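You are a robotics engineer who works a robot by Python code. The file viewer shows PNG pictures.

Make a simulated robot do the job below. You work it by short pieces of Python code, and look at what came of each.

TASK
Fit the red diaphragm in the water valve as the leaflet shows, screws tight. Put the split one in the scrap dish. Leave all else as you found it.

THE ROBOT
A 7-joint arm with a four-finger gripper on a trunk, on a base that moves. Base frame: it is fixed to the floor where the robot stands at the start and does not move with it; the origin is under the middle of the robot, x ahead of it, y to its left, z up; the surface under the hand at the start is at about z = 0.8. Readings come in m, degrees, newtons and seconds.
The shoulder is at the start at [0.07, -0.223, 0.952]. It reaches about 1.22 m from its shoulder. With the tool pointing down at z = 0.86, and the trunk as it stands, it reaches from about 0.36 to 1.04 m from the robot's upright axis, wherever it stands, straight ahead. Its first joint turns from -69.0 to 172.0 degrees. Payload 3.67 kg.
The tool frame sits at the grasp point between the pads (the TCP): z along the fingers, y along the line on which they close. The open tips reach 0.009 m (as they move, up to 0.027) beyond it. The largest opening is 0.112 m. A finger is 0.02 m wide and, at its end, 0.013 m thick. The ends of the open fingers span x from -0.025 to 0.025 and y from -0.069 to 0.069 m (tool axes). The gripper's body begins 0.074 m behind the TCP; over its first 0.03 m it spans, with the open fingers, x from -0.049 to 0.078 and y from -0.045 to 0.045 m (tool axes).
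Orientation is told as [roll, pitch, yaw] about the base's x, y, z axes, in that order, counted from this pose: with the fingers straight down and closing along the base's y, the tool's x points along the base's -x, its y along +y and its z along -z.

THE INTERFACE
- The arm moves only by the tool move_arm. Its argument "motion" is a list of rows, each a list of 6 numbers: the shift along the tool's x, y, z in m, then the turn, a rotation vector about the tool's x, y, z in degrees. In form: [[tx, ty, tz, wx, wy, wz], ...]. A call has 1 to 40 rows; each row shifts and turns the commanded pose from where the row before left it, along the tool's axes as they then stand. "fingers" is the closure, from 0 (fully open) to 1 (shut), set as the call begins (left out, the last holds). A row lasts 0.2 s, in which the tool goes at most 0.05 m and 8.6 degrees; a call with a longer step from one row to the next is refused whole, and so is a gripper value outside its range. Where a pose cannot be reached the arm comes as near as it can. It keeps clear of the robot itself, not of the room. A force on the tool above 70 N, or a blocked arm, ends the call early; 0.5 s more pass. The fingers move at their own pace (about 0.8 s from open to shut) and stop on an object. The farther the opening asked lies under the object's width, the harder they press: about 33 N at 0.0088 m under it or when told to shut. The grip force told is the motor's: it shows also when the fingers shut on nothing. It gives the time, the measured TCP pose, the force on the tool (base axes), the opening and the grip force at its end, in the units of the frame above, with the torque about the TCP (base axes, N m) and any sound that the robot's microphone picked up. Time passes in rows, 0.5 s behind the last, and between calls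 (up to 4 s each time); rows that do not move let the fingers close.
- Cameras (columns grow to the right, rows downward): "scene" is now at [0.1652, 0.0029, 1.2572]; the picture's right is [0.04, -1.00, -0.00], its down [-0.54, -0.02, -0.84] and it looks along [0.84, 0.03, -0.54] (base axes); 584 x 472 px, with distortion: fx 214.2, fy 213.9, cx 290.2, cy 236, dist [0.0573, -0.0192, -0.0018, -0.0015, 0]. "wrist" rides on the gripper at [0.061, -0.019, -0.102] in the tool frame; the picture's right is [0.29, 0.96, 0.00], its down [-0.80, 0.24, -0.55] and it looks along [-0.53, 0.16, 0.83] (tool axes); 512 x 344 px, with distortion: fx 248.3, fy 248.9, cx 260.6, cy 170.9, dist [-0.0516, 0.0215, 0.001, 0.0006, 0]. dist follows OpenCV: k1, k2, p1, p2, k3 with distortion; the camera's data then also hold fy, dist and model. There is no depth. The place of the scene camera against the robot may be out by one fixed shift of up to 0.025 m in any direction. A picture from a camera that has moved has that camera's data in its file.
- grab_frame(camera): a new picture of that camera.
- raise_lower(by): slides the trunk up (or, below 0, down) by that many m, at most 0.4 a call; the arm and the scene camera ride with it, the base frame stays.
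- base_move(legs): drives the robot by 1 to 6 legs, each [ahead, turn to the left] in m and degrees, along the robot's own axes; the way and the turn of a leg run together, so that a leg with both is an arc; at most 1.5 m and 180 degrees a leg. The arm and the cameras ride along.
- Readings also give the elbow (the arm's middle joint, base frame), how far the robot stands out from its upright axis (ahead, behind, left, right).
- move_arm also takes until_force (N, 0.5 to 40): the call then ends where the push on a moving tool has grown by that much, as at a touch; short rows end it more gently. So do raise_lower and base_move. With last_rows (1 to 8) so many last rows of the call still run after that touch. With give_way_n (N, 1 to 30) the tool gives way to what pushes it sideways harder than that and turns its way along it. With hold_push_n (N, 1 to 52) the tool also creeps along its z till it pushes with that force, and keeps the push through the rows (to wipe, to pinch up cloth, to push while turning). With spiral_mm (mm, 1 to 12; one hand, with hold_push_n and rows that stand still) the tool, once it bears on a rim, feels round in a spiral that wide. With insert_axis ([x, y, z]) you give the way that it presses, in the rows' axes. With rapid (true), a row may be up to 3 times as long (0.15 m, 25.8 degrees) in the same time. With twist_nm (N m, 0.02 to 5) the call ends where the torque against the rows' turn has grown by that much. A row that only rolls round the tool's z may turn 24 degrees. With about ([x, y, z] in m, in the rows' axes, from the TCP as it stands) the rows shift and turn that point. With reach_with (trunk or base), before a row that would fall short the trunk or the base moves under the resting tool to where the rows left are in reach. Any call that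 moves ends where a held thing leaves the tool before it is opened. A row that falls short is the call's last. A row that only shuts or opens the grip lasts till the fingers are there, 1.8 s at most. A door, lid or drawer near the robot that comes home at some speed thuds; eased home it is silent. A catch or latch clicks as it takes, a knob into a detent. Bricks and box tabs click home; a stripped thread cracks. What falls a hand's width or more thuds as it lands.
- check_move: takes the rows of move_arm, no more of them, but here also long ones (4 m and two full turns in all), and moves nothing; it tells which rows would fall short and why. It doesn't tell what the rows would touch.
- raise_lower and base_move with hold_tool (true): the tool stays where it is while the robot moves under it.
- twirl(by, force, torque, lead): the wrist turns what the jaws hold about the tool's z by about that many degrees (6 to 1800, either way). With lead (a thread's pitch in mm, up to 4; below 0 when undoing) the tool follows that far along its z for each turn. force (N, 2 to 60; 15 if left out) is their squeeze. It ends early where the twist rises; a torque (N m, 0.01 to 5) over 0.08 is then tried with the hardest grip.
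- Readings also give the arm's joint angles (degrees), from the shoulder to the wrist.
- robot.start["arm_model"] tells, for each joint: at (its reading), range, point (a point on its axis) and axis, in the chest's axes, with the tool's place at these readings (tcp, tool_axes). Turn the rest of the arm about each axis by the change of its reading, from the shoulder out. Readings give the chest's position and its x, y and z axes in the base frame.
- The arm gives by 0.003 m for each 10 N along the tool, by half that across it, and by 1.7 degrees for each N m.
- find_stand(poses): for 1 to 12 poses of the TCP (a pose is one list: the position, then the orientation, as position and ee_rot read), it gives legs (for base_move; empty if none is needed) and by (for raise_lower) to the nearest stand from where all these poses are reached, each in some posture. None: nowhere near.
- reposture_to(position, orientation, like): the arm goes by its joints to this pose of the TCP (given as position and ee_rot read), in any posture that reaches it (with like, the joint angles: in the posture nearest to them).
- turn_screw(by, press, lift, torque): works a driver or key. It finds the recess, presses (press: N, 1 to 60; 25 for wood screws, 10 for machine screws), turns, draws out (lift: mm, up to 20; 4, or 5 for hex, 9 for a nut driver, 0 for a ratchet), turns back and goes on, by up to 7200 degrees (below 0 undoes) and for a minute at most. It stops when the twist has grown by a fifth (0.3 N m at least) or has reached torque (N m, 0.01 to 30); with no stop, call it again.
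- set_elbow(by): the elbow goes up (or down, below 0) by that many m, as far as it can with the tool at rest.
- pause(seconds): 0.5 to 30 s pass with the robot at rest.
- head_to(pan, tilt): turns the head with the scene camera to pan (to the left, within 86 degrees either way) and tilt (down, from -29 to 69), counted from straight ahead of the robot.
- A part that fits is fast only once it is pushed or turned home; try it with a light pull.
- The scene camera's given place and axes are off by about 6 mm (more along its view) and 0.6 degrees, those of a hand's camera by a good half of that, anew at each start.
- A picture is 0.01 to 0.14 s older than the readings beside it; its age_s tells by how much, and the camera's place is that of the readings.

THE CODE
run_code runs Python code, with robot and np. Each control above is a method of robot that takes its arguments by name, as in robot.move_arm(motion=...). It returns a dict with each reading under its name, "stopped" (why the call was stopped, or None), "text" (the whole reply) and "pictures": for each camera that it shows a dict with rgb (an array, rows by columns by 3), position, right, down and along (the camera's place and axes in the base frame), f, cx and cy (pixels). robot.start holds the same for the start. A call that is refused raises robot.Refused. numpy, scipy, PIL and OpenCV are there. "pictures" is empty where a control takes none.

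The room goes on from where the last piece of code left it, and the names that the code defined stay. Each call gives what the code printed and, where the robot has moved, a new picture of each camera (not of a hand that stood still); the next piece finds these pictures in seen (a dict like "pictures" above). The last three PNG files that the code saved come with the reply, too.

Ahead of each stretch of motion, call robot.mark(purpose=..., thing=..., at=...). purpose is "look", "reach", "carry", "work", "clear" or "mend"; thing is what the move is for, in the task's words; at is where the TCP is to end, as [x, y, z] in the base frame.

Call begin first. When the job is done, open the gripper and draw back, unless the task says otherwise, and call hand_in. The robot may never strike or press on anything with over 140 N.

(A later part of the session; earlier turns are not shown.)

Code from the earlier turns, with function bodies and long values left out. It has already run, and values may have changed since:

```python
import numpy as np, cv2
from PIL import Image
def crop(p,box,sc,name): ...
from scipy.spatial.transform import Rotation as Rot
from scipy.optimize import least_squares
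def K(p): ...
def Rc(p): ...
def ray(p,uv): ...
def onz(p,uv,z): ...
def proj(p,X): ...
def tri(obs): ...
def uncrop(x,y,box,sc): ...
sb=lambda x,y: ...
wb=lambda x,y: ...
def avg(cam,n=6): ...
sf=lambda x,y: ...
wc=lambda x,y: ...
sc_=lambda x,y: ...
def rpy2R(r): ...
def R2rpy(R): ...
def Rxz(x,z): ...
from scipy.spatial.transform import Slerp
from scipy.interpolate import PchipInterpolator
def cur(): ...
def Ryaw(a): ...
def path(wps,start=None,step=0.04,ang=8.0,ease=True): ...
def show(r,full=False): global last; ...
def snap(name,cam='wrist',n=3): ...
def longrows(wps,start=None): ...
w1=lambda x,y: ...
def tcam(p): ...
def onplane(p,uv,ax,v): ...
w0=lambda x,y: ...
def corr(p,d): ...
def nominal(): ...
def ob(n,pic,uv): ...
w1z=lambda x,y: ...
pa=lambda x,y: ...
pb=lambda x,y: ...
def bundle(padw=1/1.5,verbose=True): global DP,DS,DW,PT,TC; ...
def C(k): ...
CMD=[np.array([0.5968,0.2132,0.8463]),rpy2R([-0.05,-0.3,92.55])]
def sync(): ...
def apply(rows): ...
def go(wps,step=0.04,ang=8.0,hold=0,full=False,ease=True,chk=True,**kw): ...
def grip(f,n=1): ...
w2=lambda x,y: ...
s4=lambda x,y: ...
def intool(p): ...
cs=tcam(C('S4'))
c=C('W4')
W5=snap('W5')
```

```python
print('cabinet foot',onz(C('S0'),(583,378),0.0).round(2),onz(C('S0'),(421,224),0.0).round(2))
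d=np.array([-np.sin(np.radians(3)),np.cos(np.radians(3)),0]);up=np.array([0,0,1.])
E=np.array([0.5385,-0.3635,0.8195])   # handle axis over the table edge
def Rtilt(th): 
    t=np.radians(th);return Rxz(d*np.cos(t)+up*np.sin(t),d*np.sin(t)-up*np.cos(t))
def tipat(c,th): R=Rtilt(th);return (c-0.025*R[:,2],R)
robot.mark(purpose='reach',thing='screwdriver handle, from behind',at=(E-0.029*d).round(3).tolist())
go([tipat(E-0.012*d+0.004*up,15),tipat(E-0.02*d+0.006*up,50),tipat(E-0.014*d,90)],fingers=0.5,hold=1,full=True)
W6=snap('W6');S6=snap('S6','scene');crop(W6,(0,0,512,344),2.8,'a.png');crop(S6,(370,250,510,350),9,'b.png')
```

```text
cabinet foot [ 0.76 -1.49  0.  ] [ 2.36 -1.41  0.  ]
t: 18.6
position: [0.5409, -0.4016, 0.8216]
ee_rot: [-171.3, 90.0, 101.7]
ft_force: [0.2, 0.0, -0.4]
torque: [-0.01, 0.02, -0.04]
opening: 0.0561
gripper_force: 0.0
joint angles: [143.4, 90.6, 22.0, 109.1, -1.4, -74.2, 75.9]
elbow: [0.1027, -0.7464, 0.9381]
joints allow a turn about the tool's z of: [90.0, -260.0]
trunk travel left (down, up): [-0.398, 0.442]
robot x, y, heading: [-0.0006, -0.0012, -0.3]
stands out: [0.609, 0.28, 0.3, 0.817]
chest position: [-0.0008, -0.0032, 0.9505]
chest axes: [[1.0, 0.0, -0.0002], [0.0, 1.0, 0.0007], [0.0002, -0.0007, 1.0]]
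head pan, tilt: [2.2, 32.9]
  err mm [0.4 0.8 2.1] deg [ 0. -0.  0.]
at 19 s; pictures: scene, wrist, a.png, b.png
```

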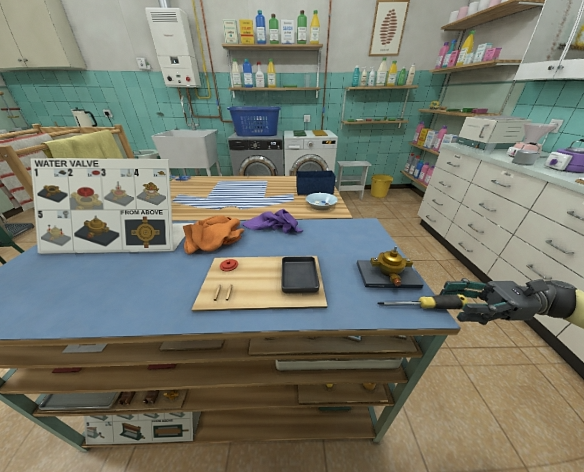

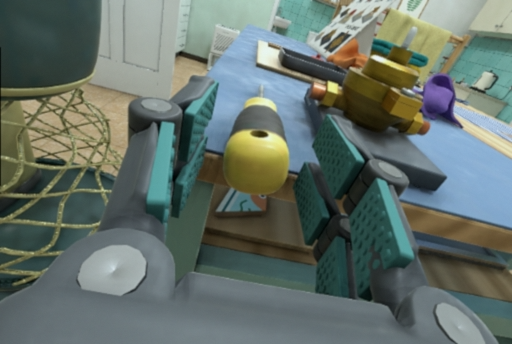

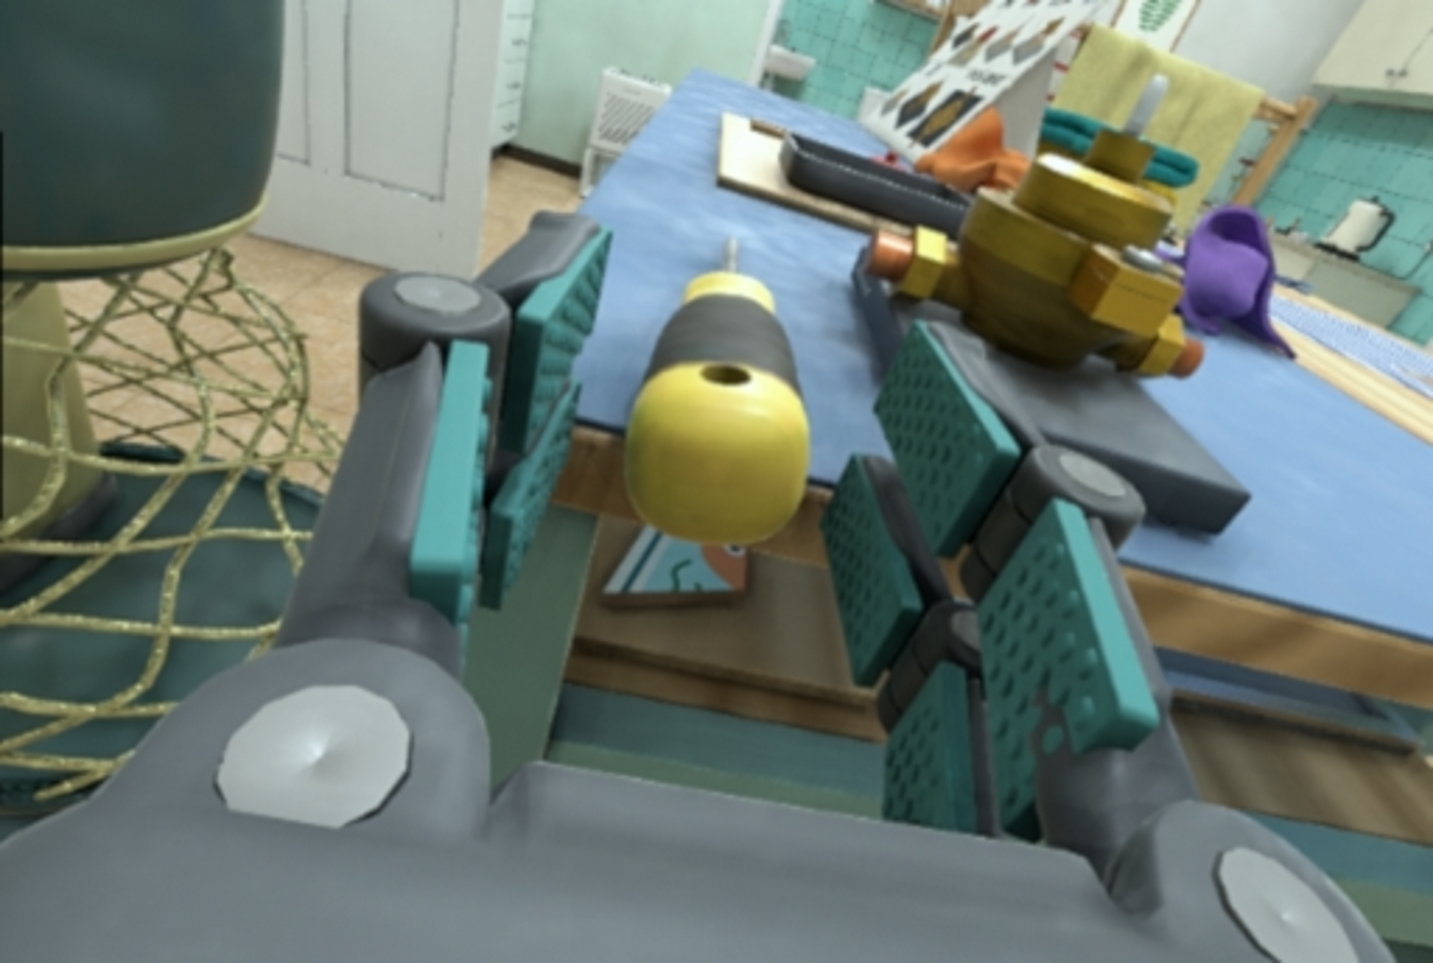

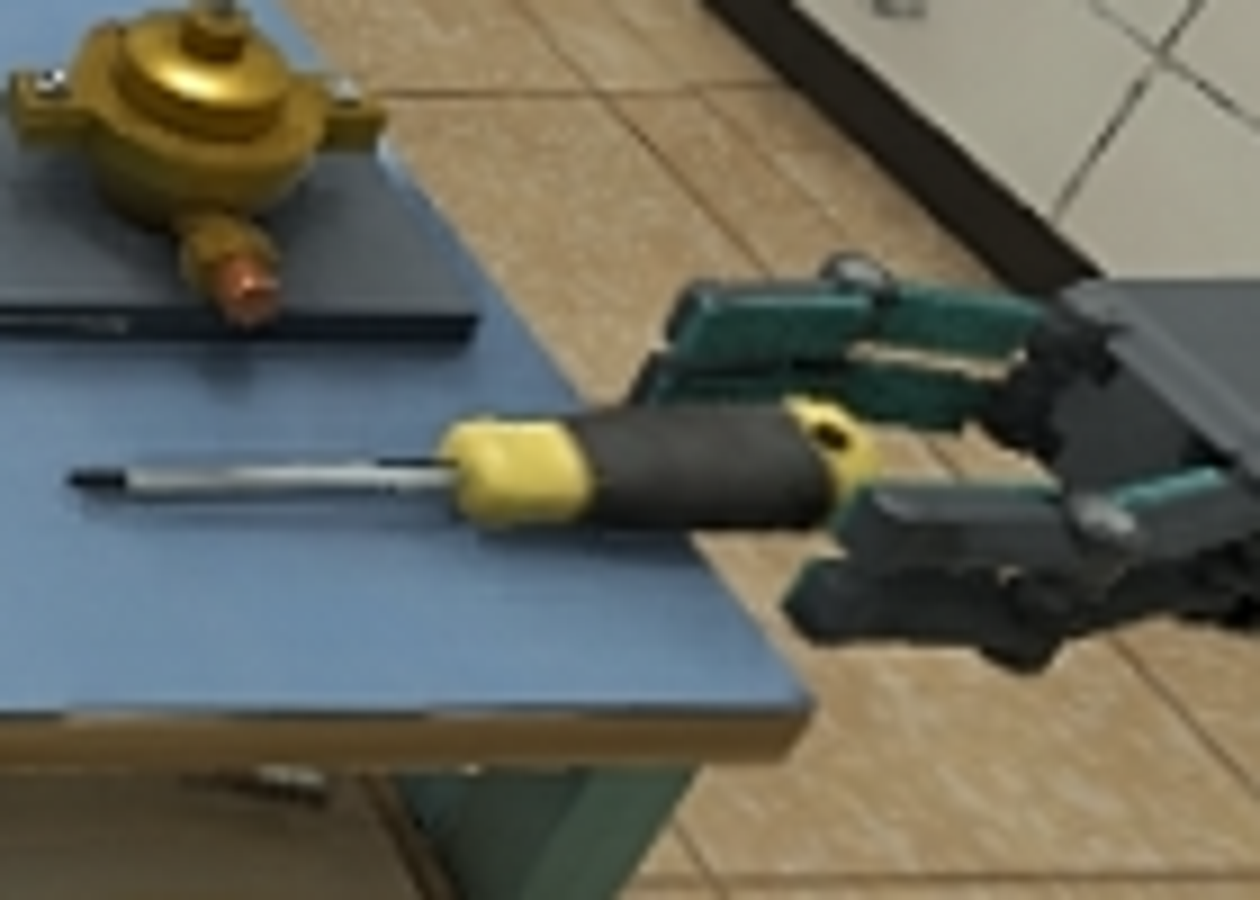

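```python
w5=lambda x,y:uncrop(x,y,(100,0),4);s6=lambda x,y:uncrop(x,y,(370,250),9)
ob('hole2','W5',w5(559,778));ob('hole2','W6',w1(725,374));ob('hole2','S6',s6(831,435))
ob('corner','W5',w5(241,390));ob('corner','S6',s6(813,708));ob('pNR','W5',w5(1118,505));ob('pNR','S6',s6(478,316))
ob('pFR','W6',w1(1251,495));ob('pin','W6',w1(1161,77));ob('bNR','W6',w1(718,177));ob('bNL','W6',w1(722,112))
ob('tip2','W6',w1(733,238));ob('tip2','S6',s6(68,478))
bundle()
Rt,tc=W6['Rt'],W6['tcp'];c=C('W6')
for n in('hole2','tip2'):print(n,'tool',(Rt.T@(PT[n]-tc)).round(4))
for a in [(580,424),(820,483),(1430,636)]: print('edge',onz(c,w1(*a),0.803).round(4))
def draw(p,polys,box,sc,name):
    im=np.array(Image.fromarray(p['rgb']).crop(box).resize((int((box[2]-box[0])*sc),int((box[3]-box[1])*sc)),Image.BICUBIC))
    for P,col in polys:
        uv=(proj(p,P)-box[:2]+.5)*sc-.5
        if len(uv)==1: cv2.drawMarker(im,tuple(uv[0].round().astype(int).tolist()),col,cv2.MARKER_CROSS,14,1)
        else: cv2.polylines(im,[(uv*16).round().astype(np.int32)],False,col,1,cv2.LINE_AA,4)
    Image.fromarray(im).save(name)
def circ(c,r,n=(0,0,1),k=48):
    n=np.array(n,float);n/=np.linalg.norm(n);a=np.cross(n,[0.3,0.9,0.1]);a/=np.linalg.norm(a);b=np.cross(n,a);t=np.linspace(0,2*np.pi,k+1)
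    return np.array(c)+r*(np.outer(np.cos(t),a)+np.outer(np.sin(t),b))
T6=dict(TC);T6['rgb']=W6['rgb']
draw(T6,[(circ([0,0,z],r),(255,0,0)) for z,r in[(0.004,0.0165),(0.04,0.0165),(0.092,0.013)]]+[(np.array([[0,0,z] for z in np.linspace(-0.006,0.2,20)]),(0,255,0))],(200,60,320,210),8,'a.png')
```

```text
DW [ 0.6 -0.6  3.6] [-0.18  0.04 -0.09] DS [ 3.2 10.5  8.4] [-0.09  0.03  0.35] cost 14.5
tips {'h': np.float64(0.0232), 'o': np.float64(0.0066)} [0.0002 0.0003] cam in tool [ 0.0596 -0.0178 -0.0991]
dtip [0.6038 0.0496 0.8152]
knob [0.6637 0.205  0.8255]
bFL [0.6992 0.2605 0.8098]
bFR [ 0.7191 -0.0663  0.8079]
bNL [0.5015 0.2509 0.8082]
st1 [0.531  0.1719 0.8151]
st2 [0.5297 0.2022 0.8145]
hole [0.5964 0.2376 0.8421]
scrL [ 0.6412 -0.2197  0.8622]
pFL [ 0.6899 -0.1883  0.8157]
corner [ 0.4795 -0.3671  0.7993]
bNR [ 0.5202 -0.0777  0.8068]
pin [ 0.6414 -0.2617  0.9057]
pNR [ 0.5954 -0.3363  0.8152]
pFR [ 0.6929 -0.3345  0.8177]
hole2 [ 0.5368 -0.3924  0.8317]
tip2 [ 0.5357 -0.2024  0.8071]
hole2 tool [ 0.0101 -0.0036  0.0094]
tip2 tool [-0.0145  0.0053  0.1992]
edge [ 0.5122 -0.374   0.803 ]
edge [ 0.5663 -0.37    0.803 ]
edge [ 0.7472 -0.3575  0.803 ]
at 19 s; pictures: a.png
```

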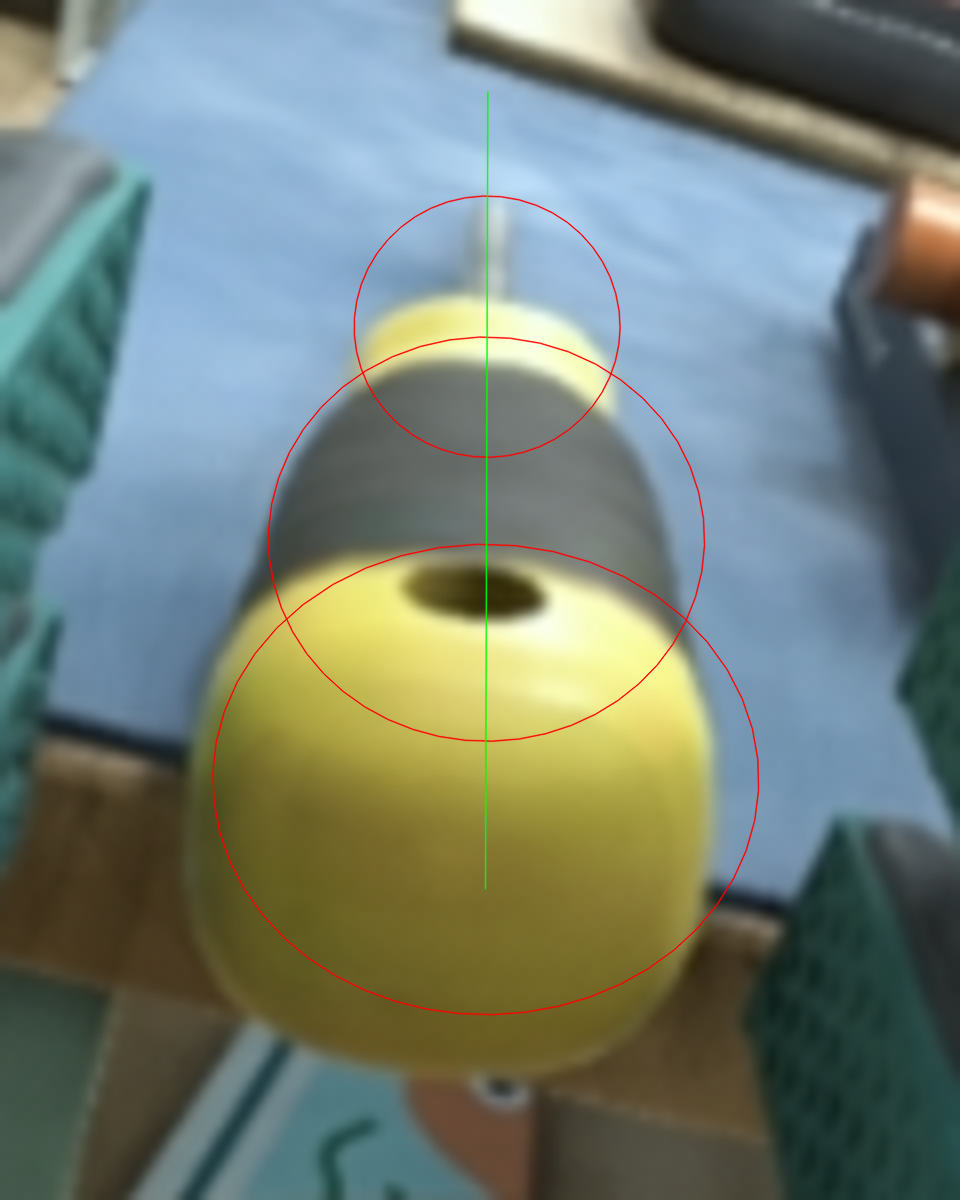

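```python
w6=lambda x,y:uncrop(x,y,(200,60),8)
sil=[('W5',w5(*a)) for a in [(470,740),(487,680),(510,590),(540,490),(575,400),(610,325),(640,265),(665,185),(680,100),(670,795),(695,735),(730,645),(765,570),(800,465),(825,365),(845,305),(880,230),(915,150),(590,837),(510,805),(745,37),(890,88)]]
sil+=[('S6',s6(*a)) for a in [(500,420),(640,406),(740,401),(520,525),(640,530),(760,528)]]
sil+=[('W6',w6(*a)) for a in [(470,296),(400,318),(570,325),(460,360),(350,405),(580,395),(290,495),(650,490),(245,600),(678,600),(187,800),(714,790),(460,1077),(230,1000),(650,1015)]]
cen=[('W5',w5(838,10)),('W5',w5(828,46)),('S6',s6(130,480)),('S6',s6(300,478)),('S6',s6(430,474)),('W6',w6(492,215)),('W6',w6(488,290))]
KN=np.array([-0.002,0,0.003,0.008,0.016,0.035,0.055,0.07,0.083,0.097,0.104,0.107,0.109]);r0=np.array([-0.02,0.006,0.012,0.015,0.0158,0.0158,0.0155,0.0135,0.0115,0.013,0.011,0.004,-0.02])
Cs={k:C(k) for k in('W5','W6','S6')}
RS=[(Cs[k]['position'],ray(Cs[k],uv),k) for k,uv in sil];RC=[(Cs[k]['position'],ray(Cs[k],uv),k) for k,uv in cen]
def f(x):
    B=x[:3];a=np.array([x[3],1,x[4]]);a/=np.linalg.norm(a);rr=r0+np.r_[0,x[5:],0];res=[]
    for o,dd,k in RS:
        t=np.arange(0.05,0.8,0.0003);P=o+t[:,None]*dd-B;s_=P@a;rad=np.linalg.norm(P-s_[:,None]*a,axis=1)
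        res.append((rad-np.interp(s_,KN,rr)).min()/(0.0012 if k=='S6' else 0.0005))
    for o,dd,k in RC:
        n=np.cross(dd,a);res.append((o-B)@n/np.linalg.norm(n)/(0.0012 if k=='S6' else 0.0005))
    res+=list((B+0.208*a-PT['tip2'])/0.002)
    return np.r_[res,x[5:]/0.001]
sol=least_squares(f,np.r_[0.539,-0.408,0.818,-0.02,-0.05,np.zeros(len(KN)-2)],x_scale=0.001,diff_step=None)
x=sol.x;B=x[:3];ax=np.array([x[3],1,x[4]]);ax/=np.linalg.norm(ax);PROF=r0+np.r_[0,x[5:],0]
print(B.round(4),np.degrees(ax[[0,2]]).round(2),PROF.round(4),sol.cost,sol.fun.round(1))
print('in tool',(W6['Rt'].T@(B-W6['tcp'])).round(4),(W6['Rt'].T@ax).round(4))
print('cam-derived tcp',(C('W6')['position']-W6['Rt']@TC['position']).round(4),CMD[0].round(4))
```

```text
[ 0.5402 -0.4094  0.8177] [-1.24 -3.64] [-0.02    0.006   0.0104  0.0155  0.0163  0.0158  0.0163  0.0135  0.0121
  0.0128  0.011   0.004  -0.02  ] 83.49489920681305 [ 0.3 -1.   0.6 -0.2  0.   0.7 -0.2  0.2  1.9  0.1 -0.8 -1.2 -1.1 -0.4
 -0.5 -0.   0.   1.8  0.1 -1.2  0.4 -0.1  1.5  0.5  1.3  0.4 -0.3 -0.7
  2.5  2.3  3.6 -9.6  0.  -3.  -0.8  1.4  1.   1.2  0.6  1.1 -2.2  1.1
  0.8 -1.1 -0.5  0.8  0.3  0.5  0.5  0.7 -0.   0.3 -1.3 -0.  -1.6  0.5
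  0.5  0.   0.8  0.   0.6 -0.2 -0.  -0. ]
in tool [-0.0039 -0.0011 -0.0077] [-0.0635  0.0305  0.9975]
cam-derived tcp [ 0.5417 -0.4017  0.8212] [ 0.5405 -0.4024  0.8195]
at 19 s; pictures: none, as the robot has not moved
```

```python
def rel(t=(0,0,0),w=(0,0,0)):
    p,R=CMD;return (p+R@np.array(t,float),R@Rot.from_rotvec(w,degrees=True).as_matrix())
go([rel((-0.0045,-0.0006,0.0080),(-1.75,-3.5,0))],step=0.004,hold=1,fingers=0.6)
grip(1.0,2)
GRIP1=(CMD[0].copy(),CMD[1].copy())
W7=snap('W7');S7=snap('S7','scene')
T=dict(TC);T['rgb']=W7['rgb']
draw(T,[(circ([0,0,z],r),(255,0,0)) for z,r in[(-0.002,0.016),(0.039,0.016),(0.081,0.0128)]]+[(np.array([[0,0,z] for z in np.linspace(-0.016,0.192,20)]),(0,255,0))],(180,50,340,230),7,'a.png')
```

```text
{'t': 19.7, 'position': [0.5397, -0.394, 0.8164], 'ee_rot': [0.2, 86.8, -88.4], 'ft_force': [-0.4, 1.1, 0.2], 'torque': [0.04, 0.01, 0.02], 'opening': 0.045, 'gripper_force': 0.0, 'joint angles': [144.1, 92.9, 23.7, 111.1, -6.5, -70.8, 79.9], 'elbow': [0.0911, -0.7446, 0.92]} {'stopped': None, "joints allow a turn about the tool's z of": [90.0, -270.0]}
  err mm [0.2 0.5 1.4] deg [0.3 0.  0.1]
{'t': 20.7, 'position': [0.5401, -0.3943, 0.8164], 'ee_rot': [0.6, 86.4, -88.1], 'ft_force': [-0.4, -0.4, 0.7], 'torque': [0.02, -0.01, 0.0], 'opening': 0.0321, 'gripper_force': 33.1, 'joint angles': [144.1, 92.9, 23.8, 111.0, -6.8, -70.8, 80.1], 'elbow': [0.086, -0.742, 0.9231]} {'stopped': None, 'mean force': [0.06, -0.12, 0.3], "joints allow a turn about the tool's z of": [90.0, -270.0]}
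at 21 s; pictures: scene, wrist, a.png
```

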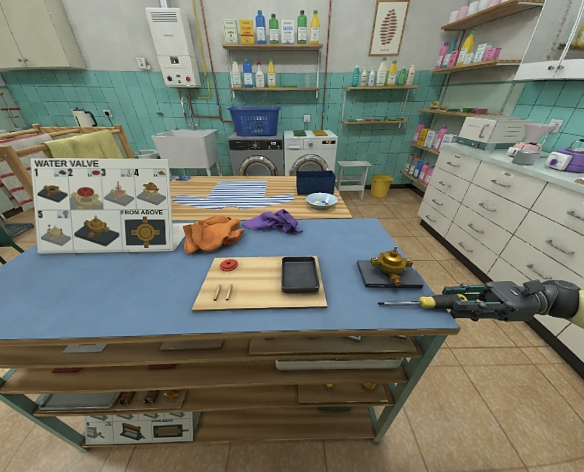

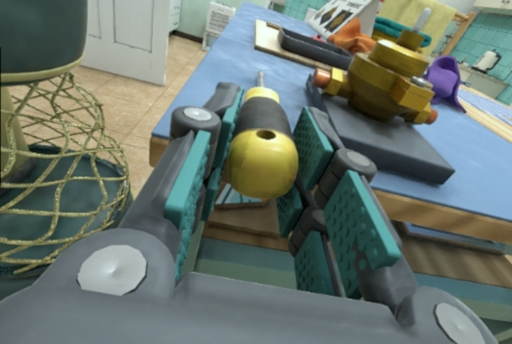

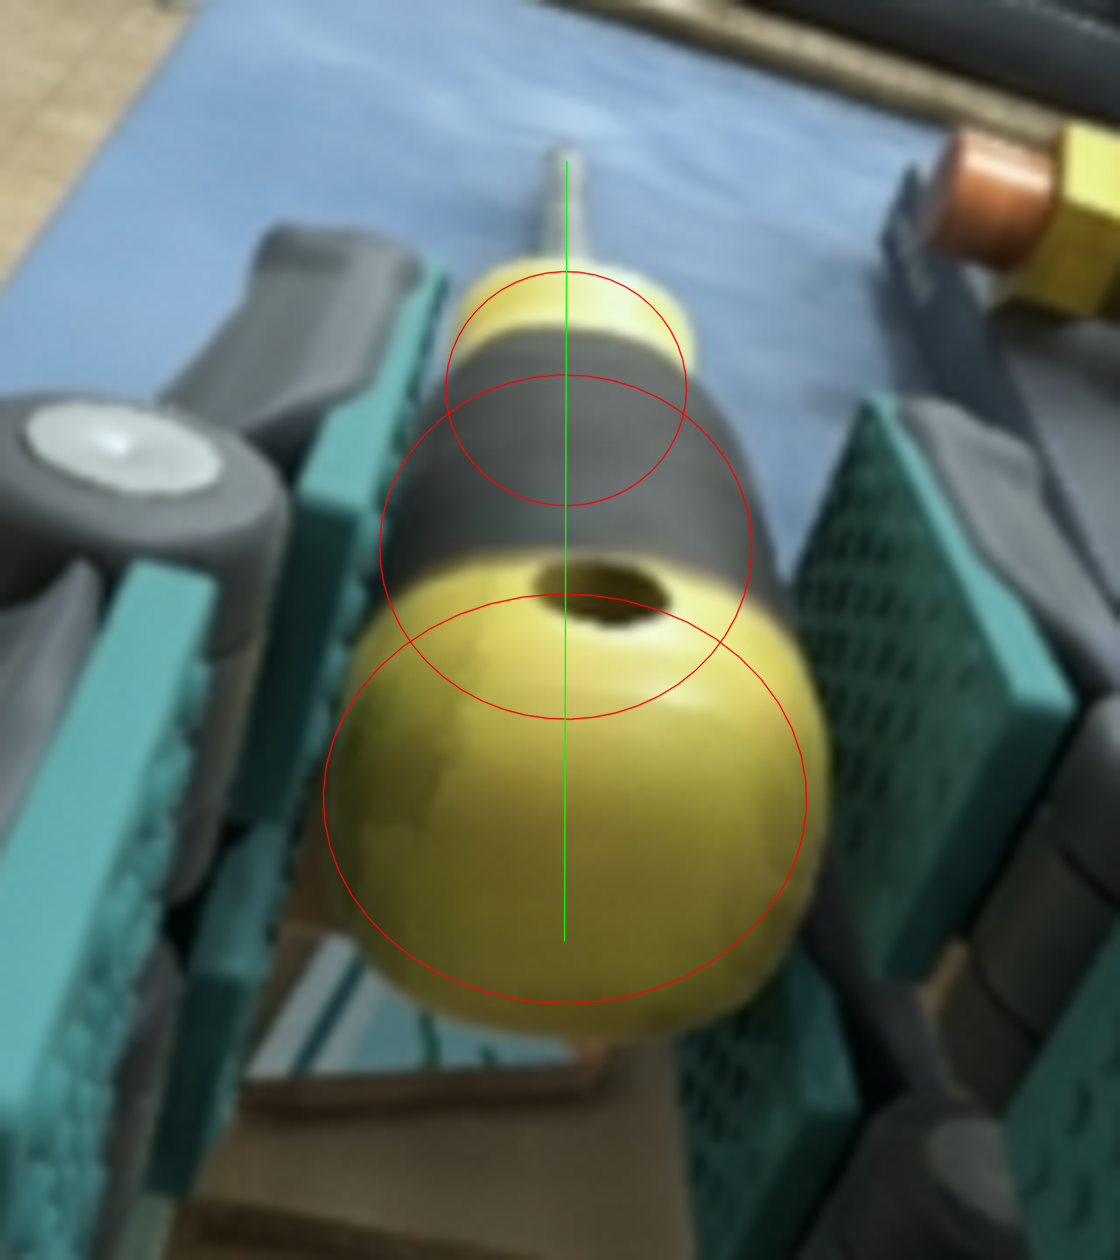

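```python
TIP=np.array([0.0015,0.0,0.192])
def tipwps(wps,off=None,n=4):
    off=TIP if off is None else off
    P=[CMD[0]+CMD[1]@off]+[np.array(w[0],float) for w in wps];Rl=[CMD[1]]
    for w in wps: Rl.append(Rl[-1] if w[1] is None else w[1])
    u=[0]
    for i in range(1,len(P)): u.append(u[-1]+max(np.linalg.norm(P[i]-P[i-1])/0.04,np.degrees(Rot.from_matrix(Rl[i-1].T@Rl[i]).magnitude())/8,1e-3))
    f=PchipInterpolator(u,np.array(P));sl=Slerp(u,Rot.from_matrix(np.array(Rl)));out=[]
    for i in range(len(wps)):
        for t in np.linspace(u[i],u[i+1],n+1)[1:]:
            t=min(t,u[-1]);R=sl(t).as_matrix();out.append((f(t)-R@off,R))
    return out
robot.mark(purpose='carry',thing='screwdriver to the right screw',at=[0.642,-0.304,1.064])
t0=CMD[0]+CMD[1]@TIP;print(t0)
go(tipwps([(t0+[0,0,0.035],None),([0.545,-0.24,0.885],Rtilt(50)),([0.605,-0.30,0.905],Ryaw(-65))]),hold=1,full=True)
W8=snap('W8');S8=snap('S8','scene');crop(W8,(200,0,400,150),7,'a.png');crop(S8,(350,200,450,300),10,'b.png')
```

```text
[ 0.53534877 -0.20279916  0.80477723]
t: 24.3
position: [0.6079, -0.3008, 1.0978]
ee_rot: [-0.1, 0.0, -65.0]
ft_force: [0.6, 0.5, -0.2]
torque: [0.02, -0.01, -0.01]
opening: 0.0328
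gripper_force: 32.8
joint angles: [154.7, 50.6, 49.7, 106.7, -51.3, -94.8, 108.4]
elbow: [0.2422, -0.608, 1.2545]
joints allow a turn about the tool's z of: [70.0, -290.0]
trunk travel left (down, up): [-0.398, 0.442]
robot x, y, heading: [-0.0005, -0.0012, -0.3]
stands out: [0.665, 0.28, 0.3, 0.704]
chest position: [-0.0008, -0.003, 0.95]
chest axes: [[1.0, 0.0001, -0.0002], [-0.0001, 1.0, 0.0005], [0.0002, -0.0005, 1.0]]
head pan, tilt: [2.2, 32.9]
  err mm [2.3 0.6 0.8] deg [-0.   0.1  0. ]
at 24 s; pictures: scene, wrist, a.png, b.png
```

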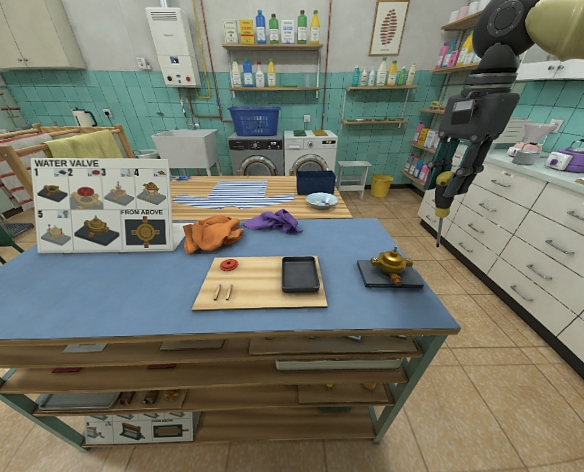

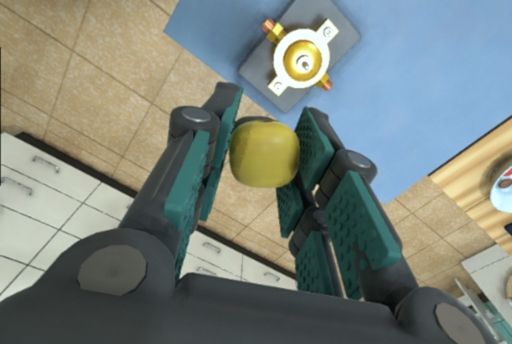

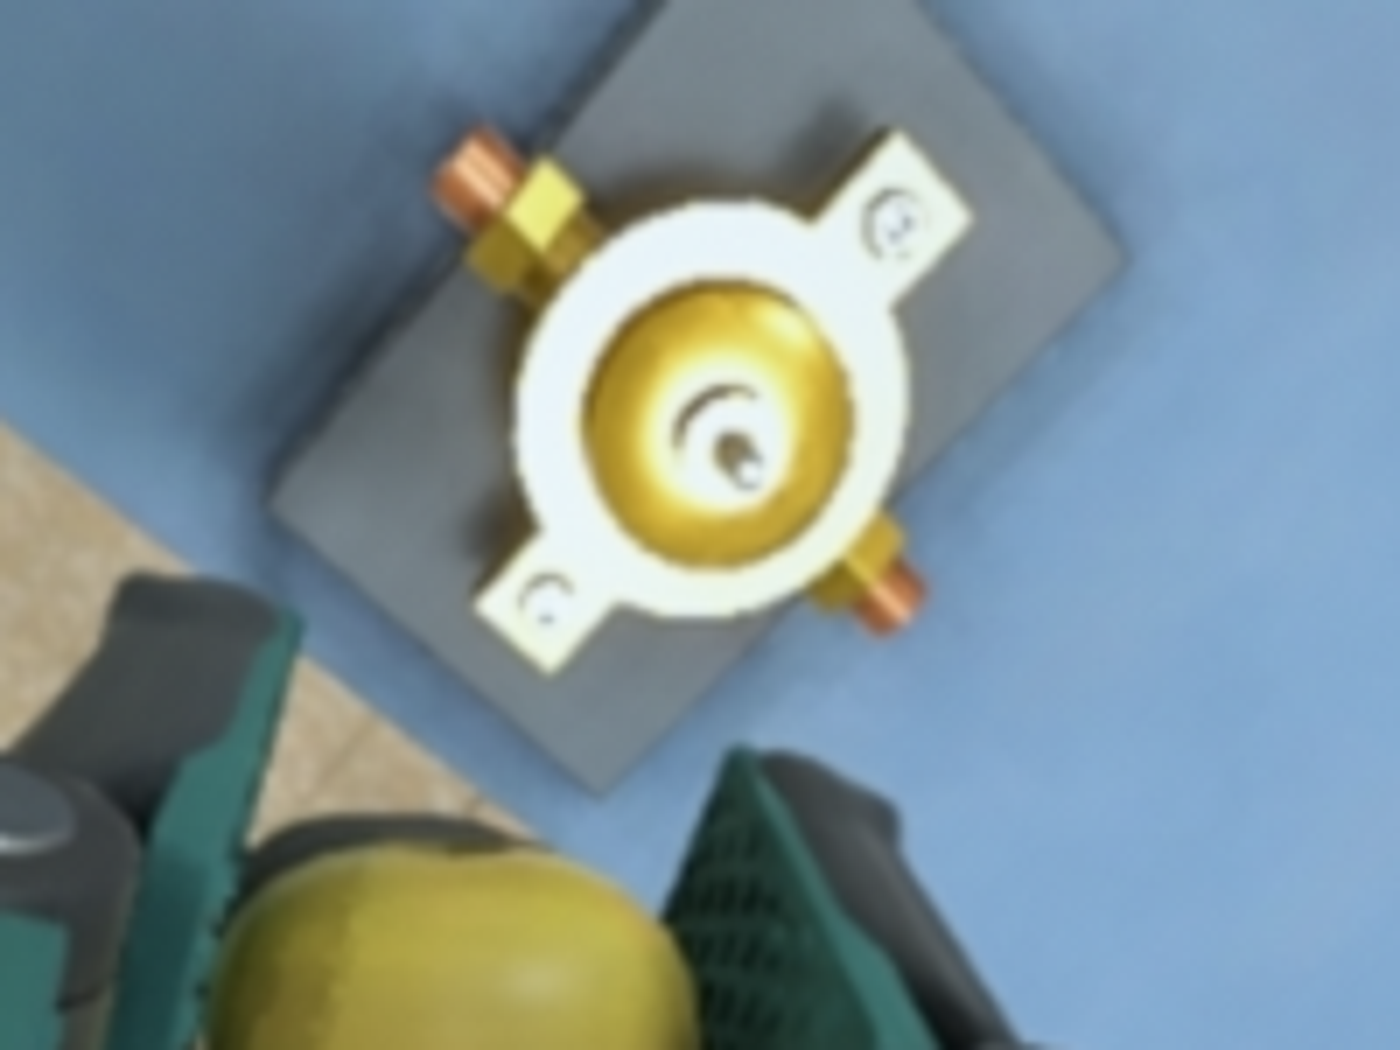

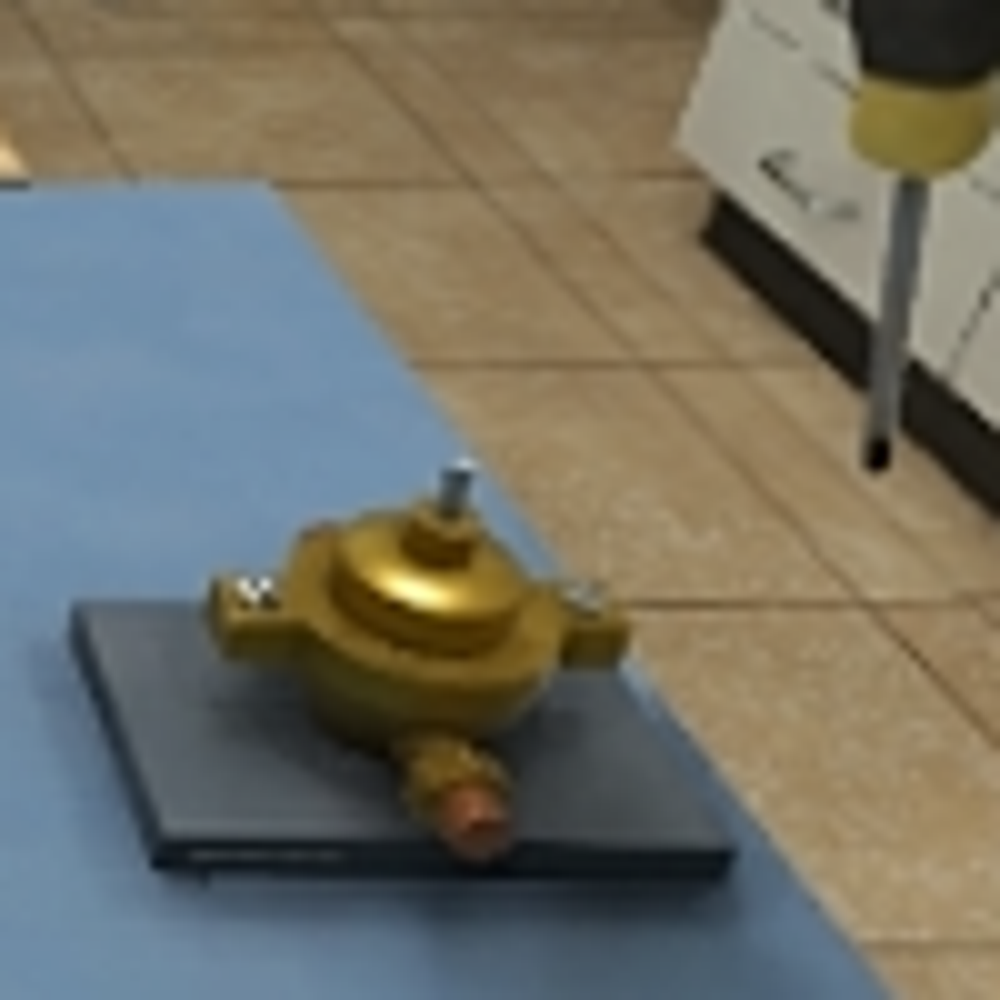

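```python
s8=lambda x,y:uncrop(x,y,(350,200),10)
cs=tcam(C('S8'))
for n,a in [('tip',(876,474)),('black',(879,438)),('ferrule',(911,176))]:
    print(n,[onplane(cs,s8(*a),1,y).round(4) for y in (0,0.004)])
crop(S8,(410,80,530,260),7,'b.png')
crop(W8,(180,70,340,230),7,'a.png')
crop(W7,(180,70,340,230),7,'c.png')
```

```text
tip [array([-0.0676,  0.    ,  0.1889]), array([-0.0753,  0.004 ,  0.1938])]
black [array([-0.0621,  0.    ,  0.176 ]), array([-0.0697,  0.004 ,  0.1807])]
ferrule [array([-0.0297,  0.    ,  0.0941]), array([-0.0369,  0.004 ,  0.0975])]
at 24 s; pictures: b.png, a.png, c.png
```

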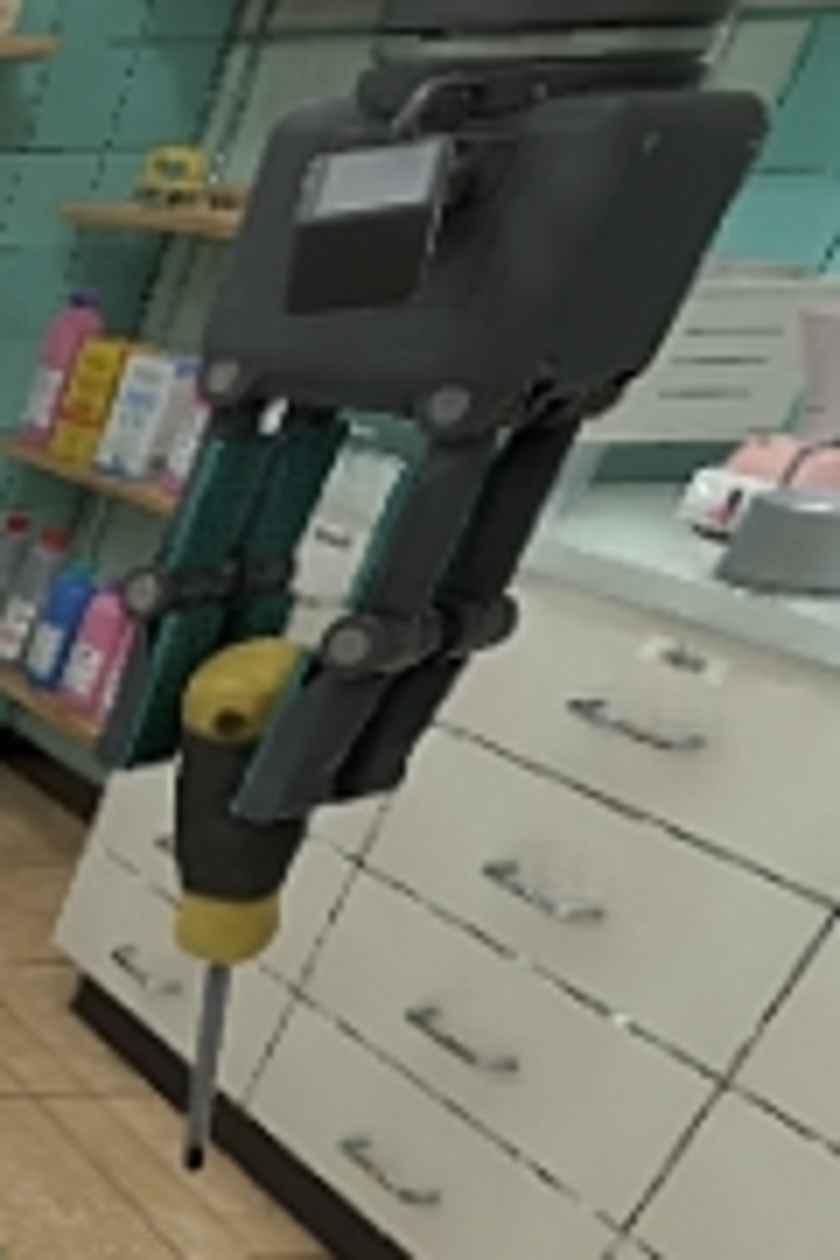

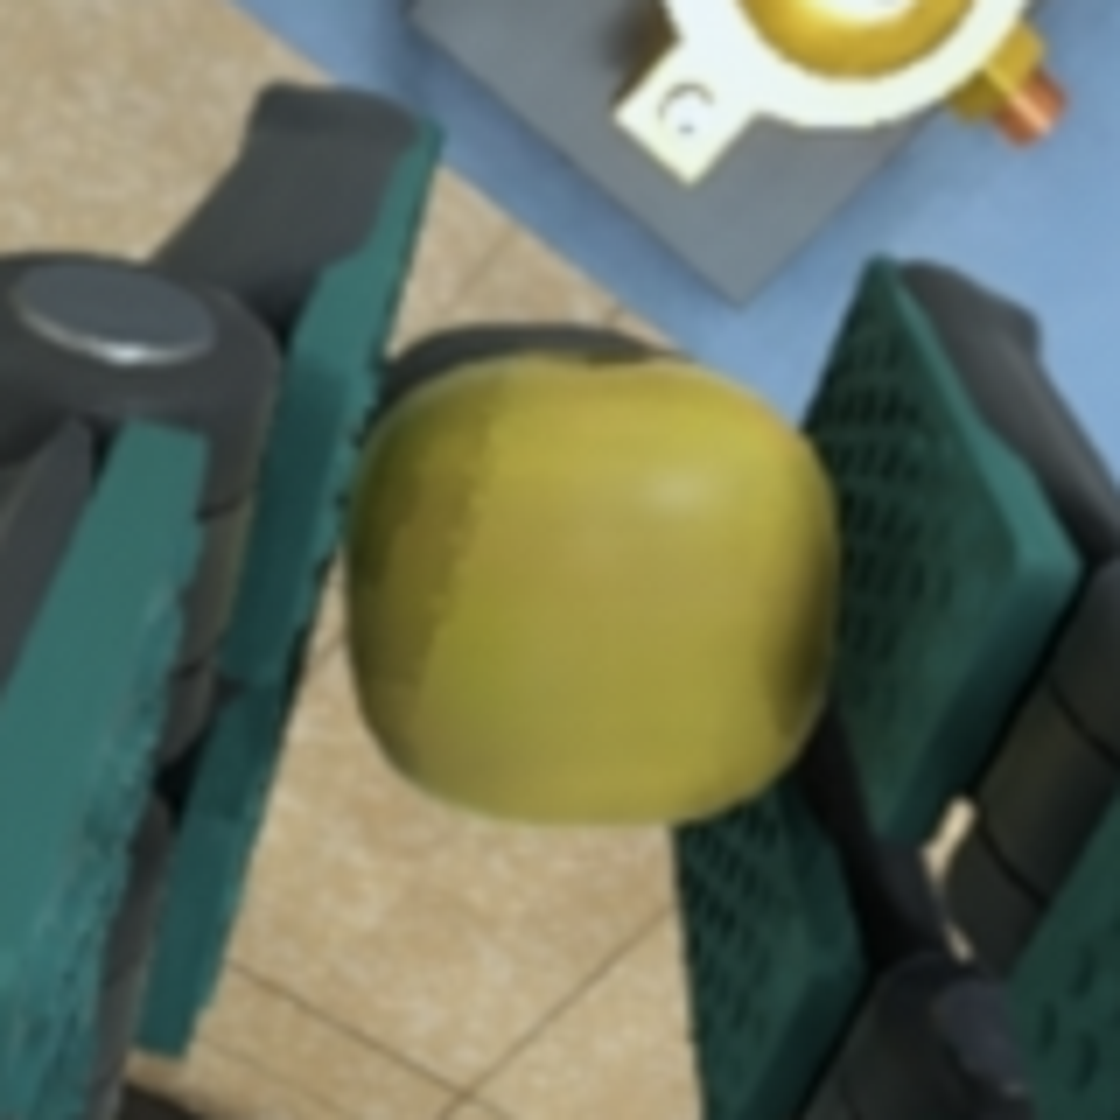

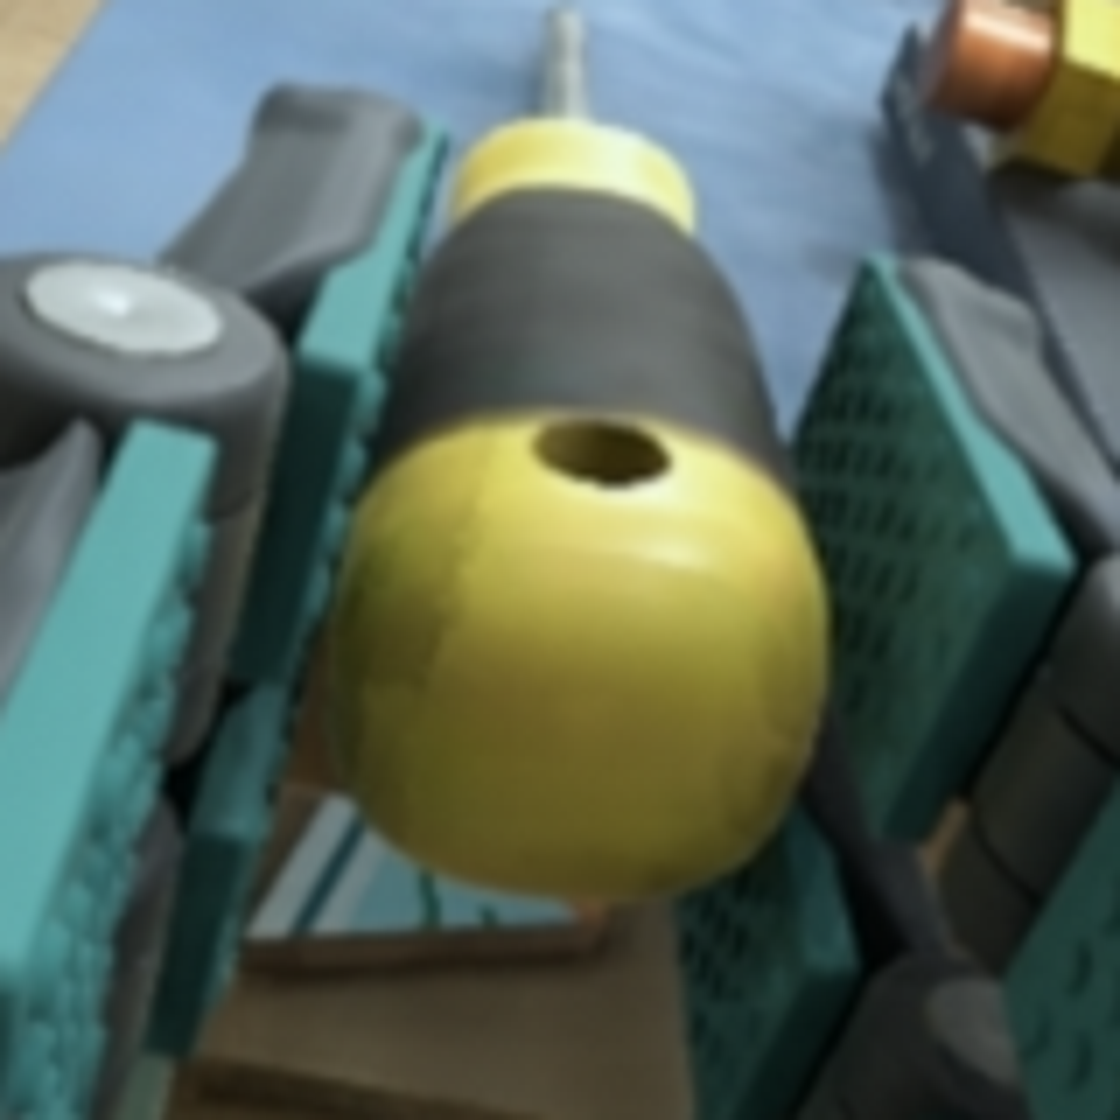

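```python
crop(W8,(270,90,430,320),6,'a.png')
crop(W8,(140,70,270,290),6,'b.png')
```

```text
at 24 s; pictures: a.png, b.png
```

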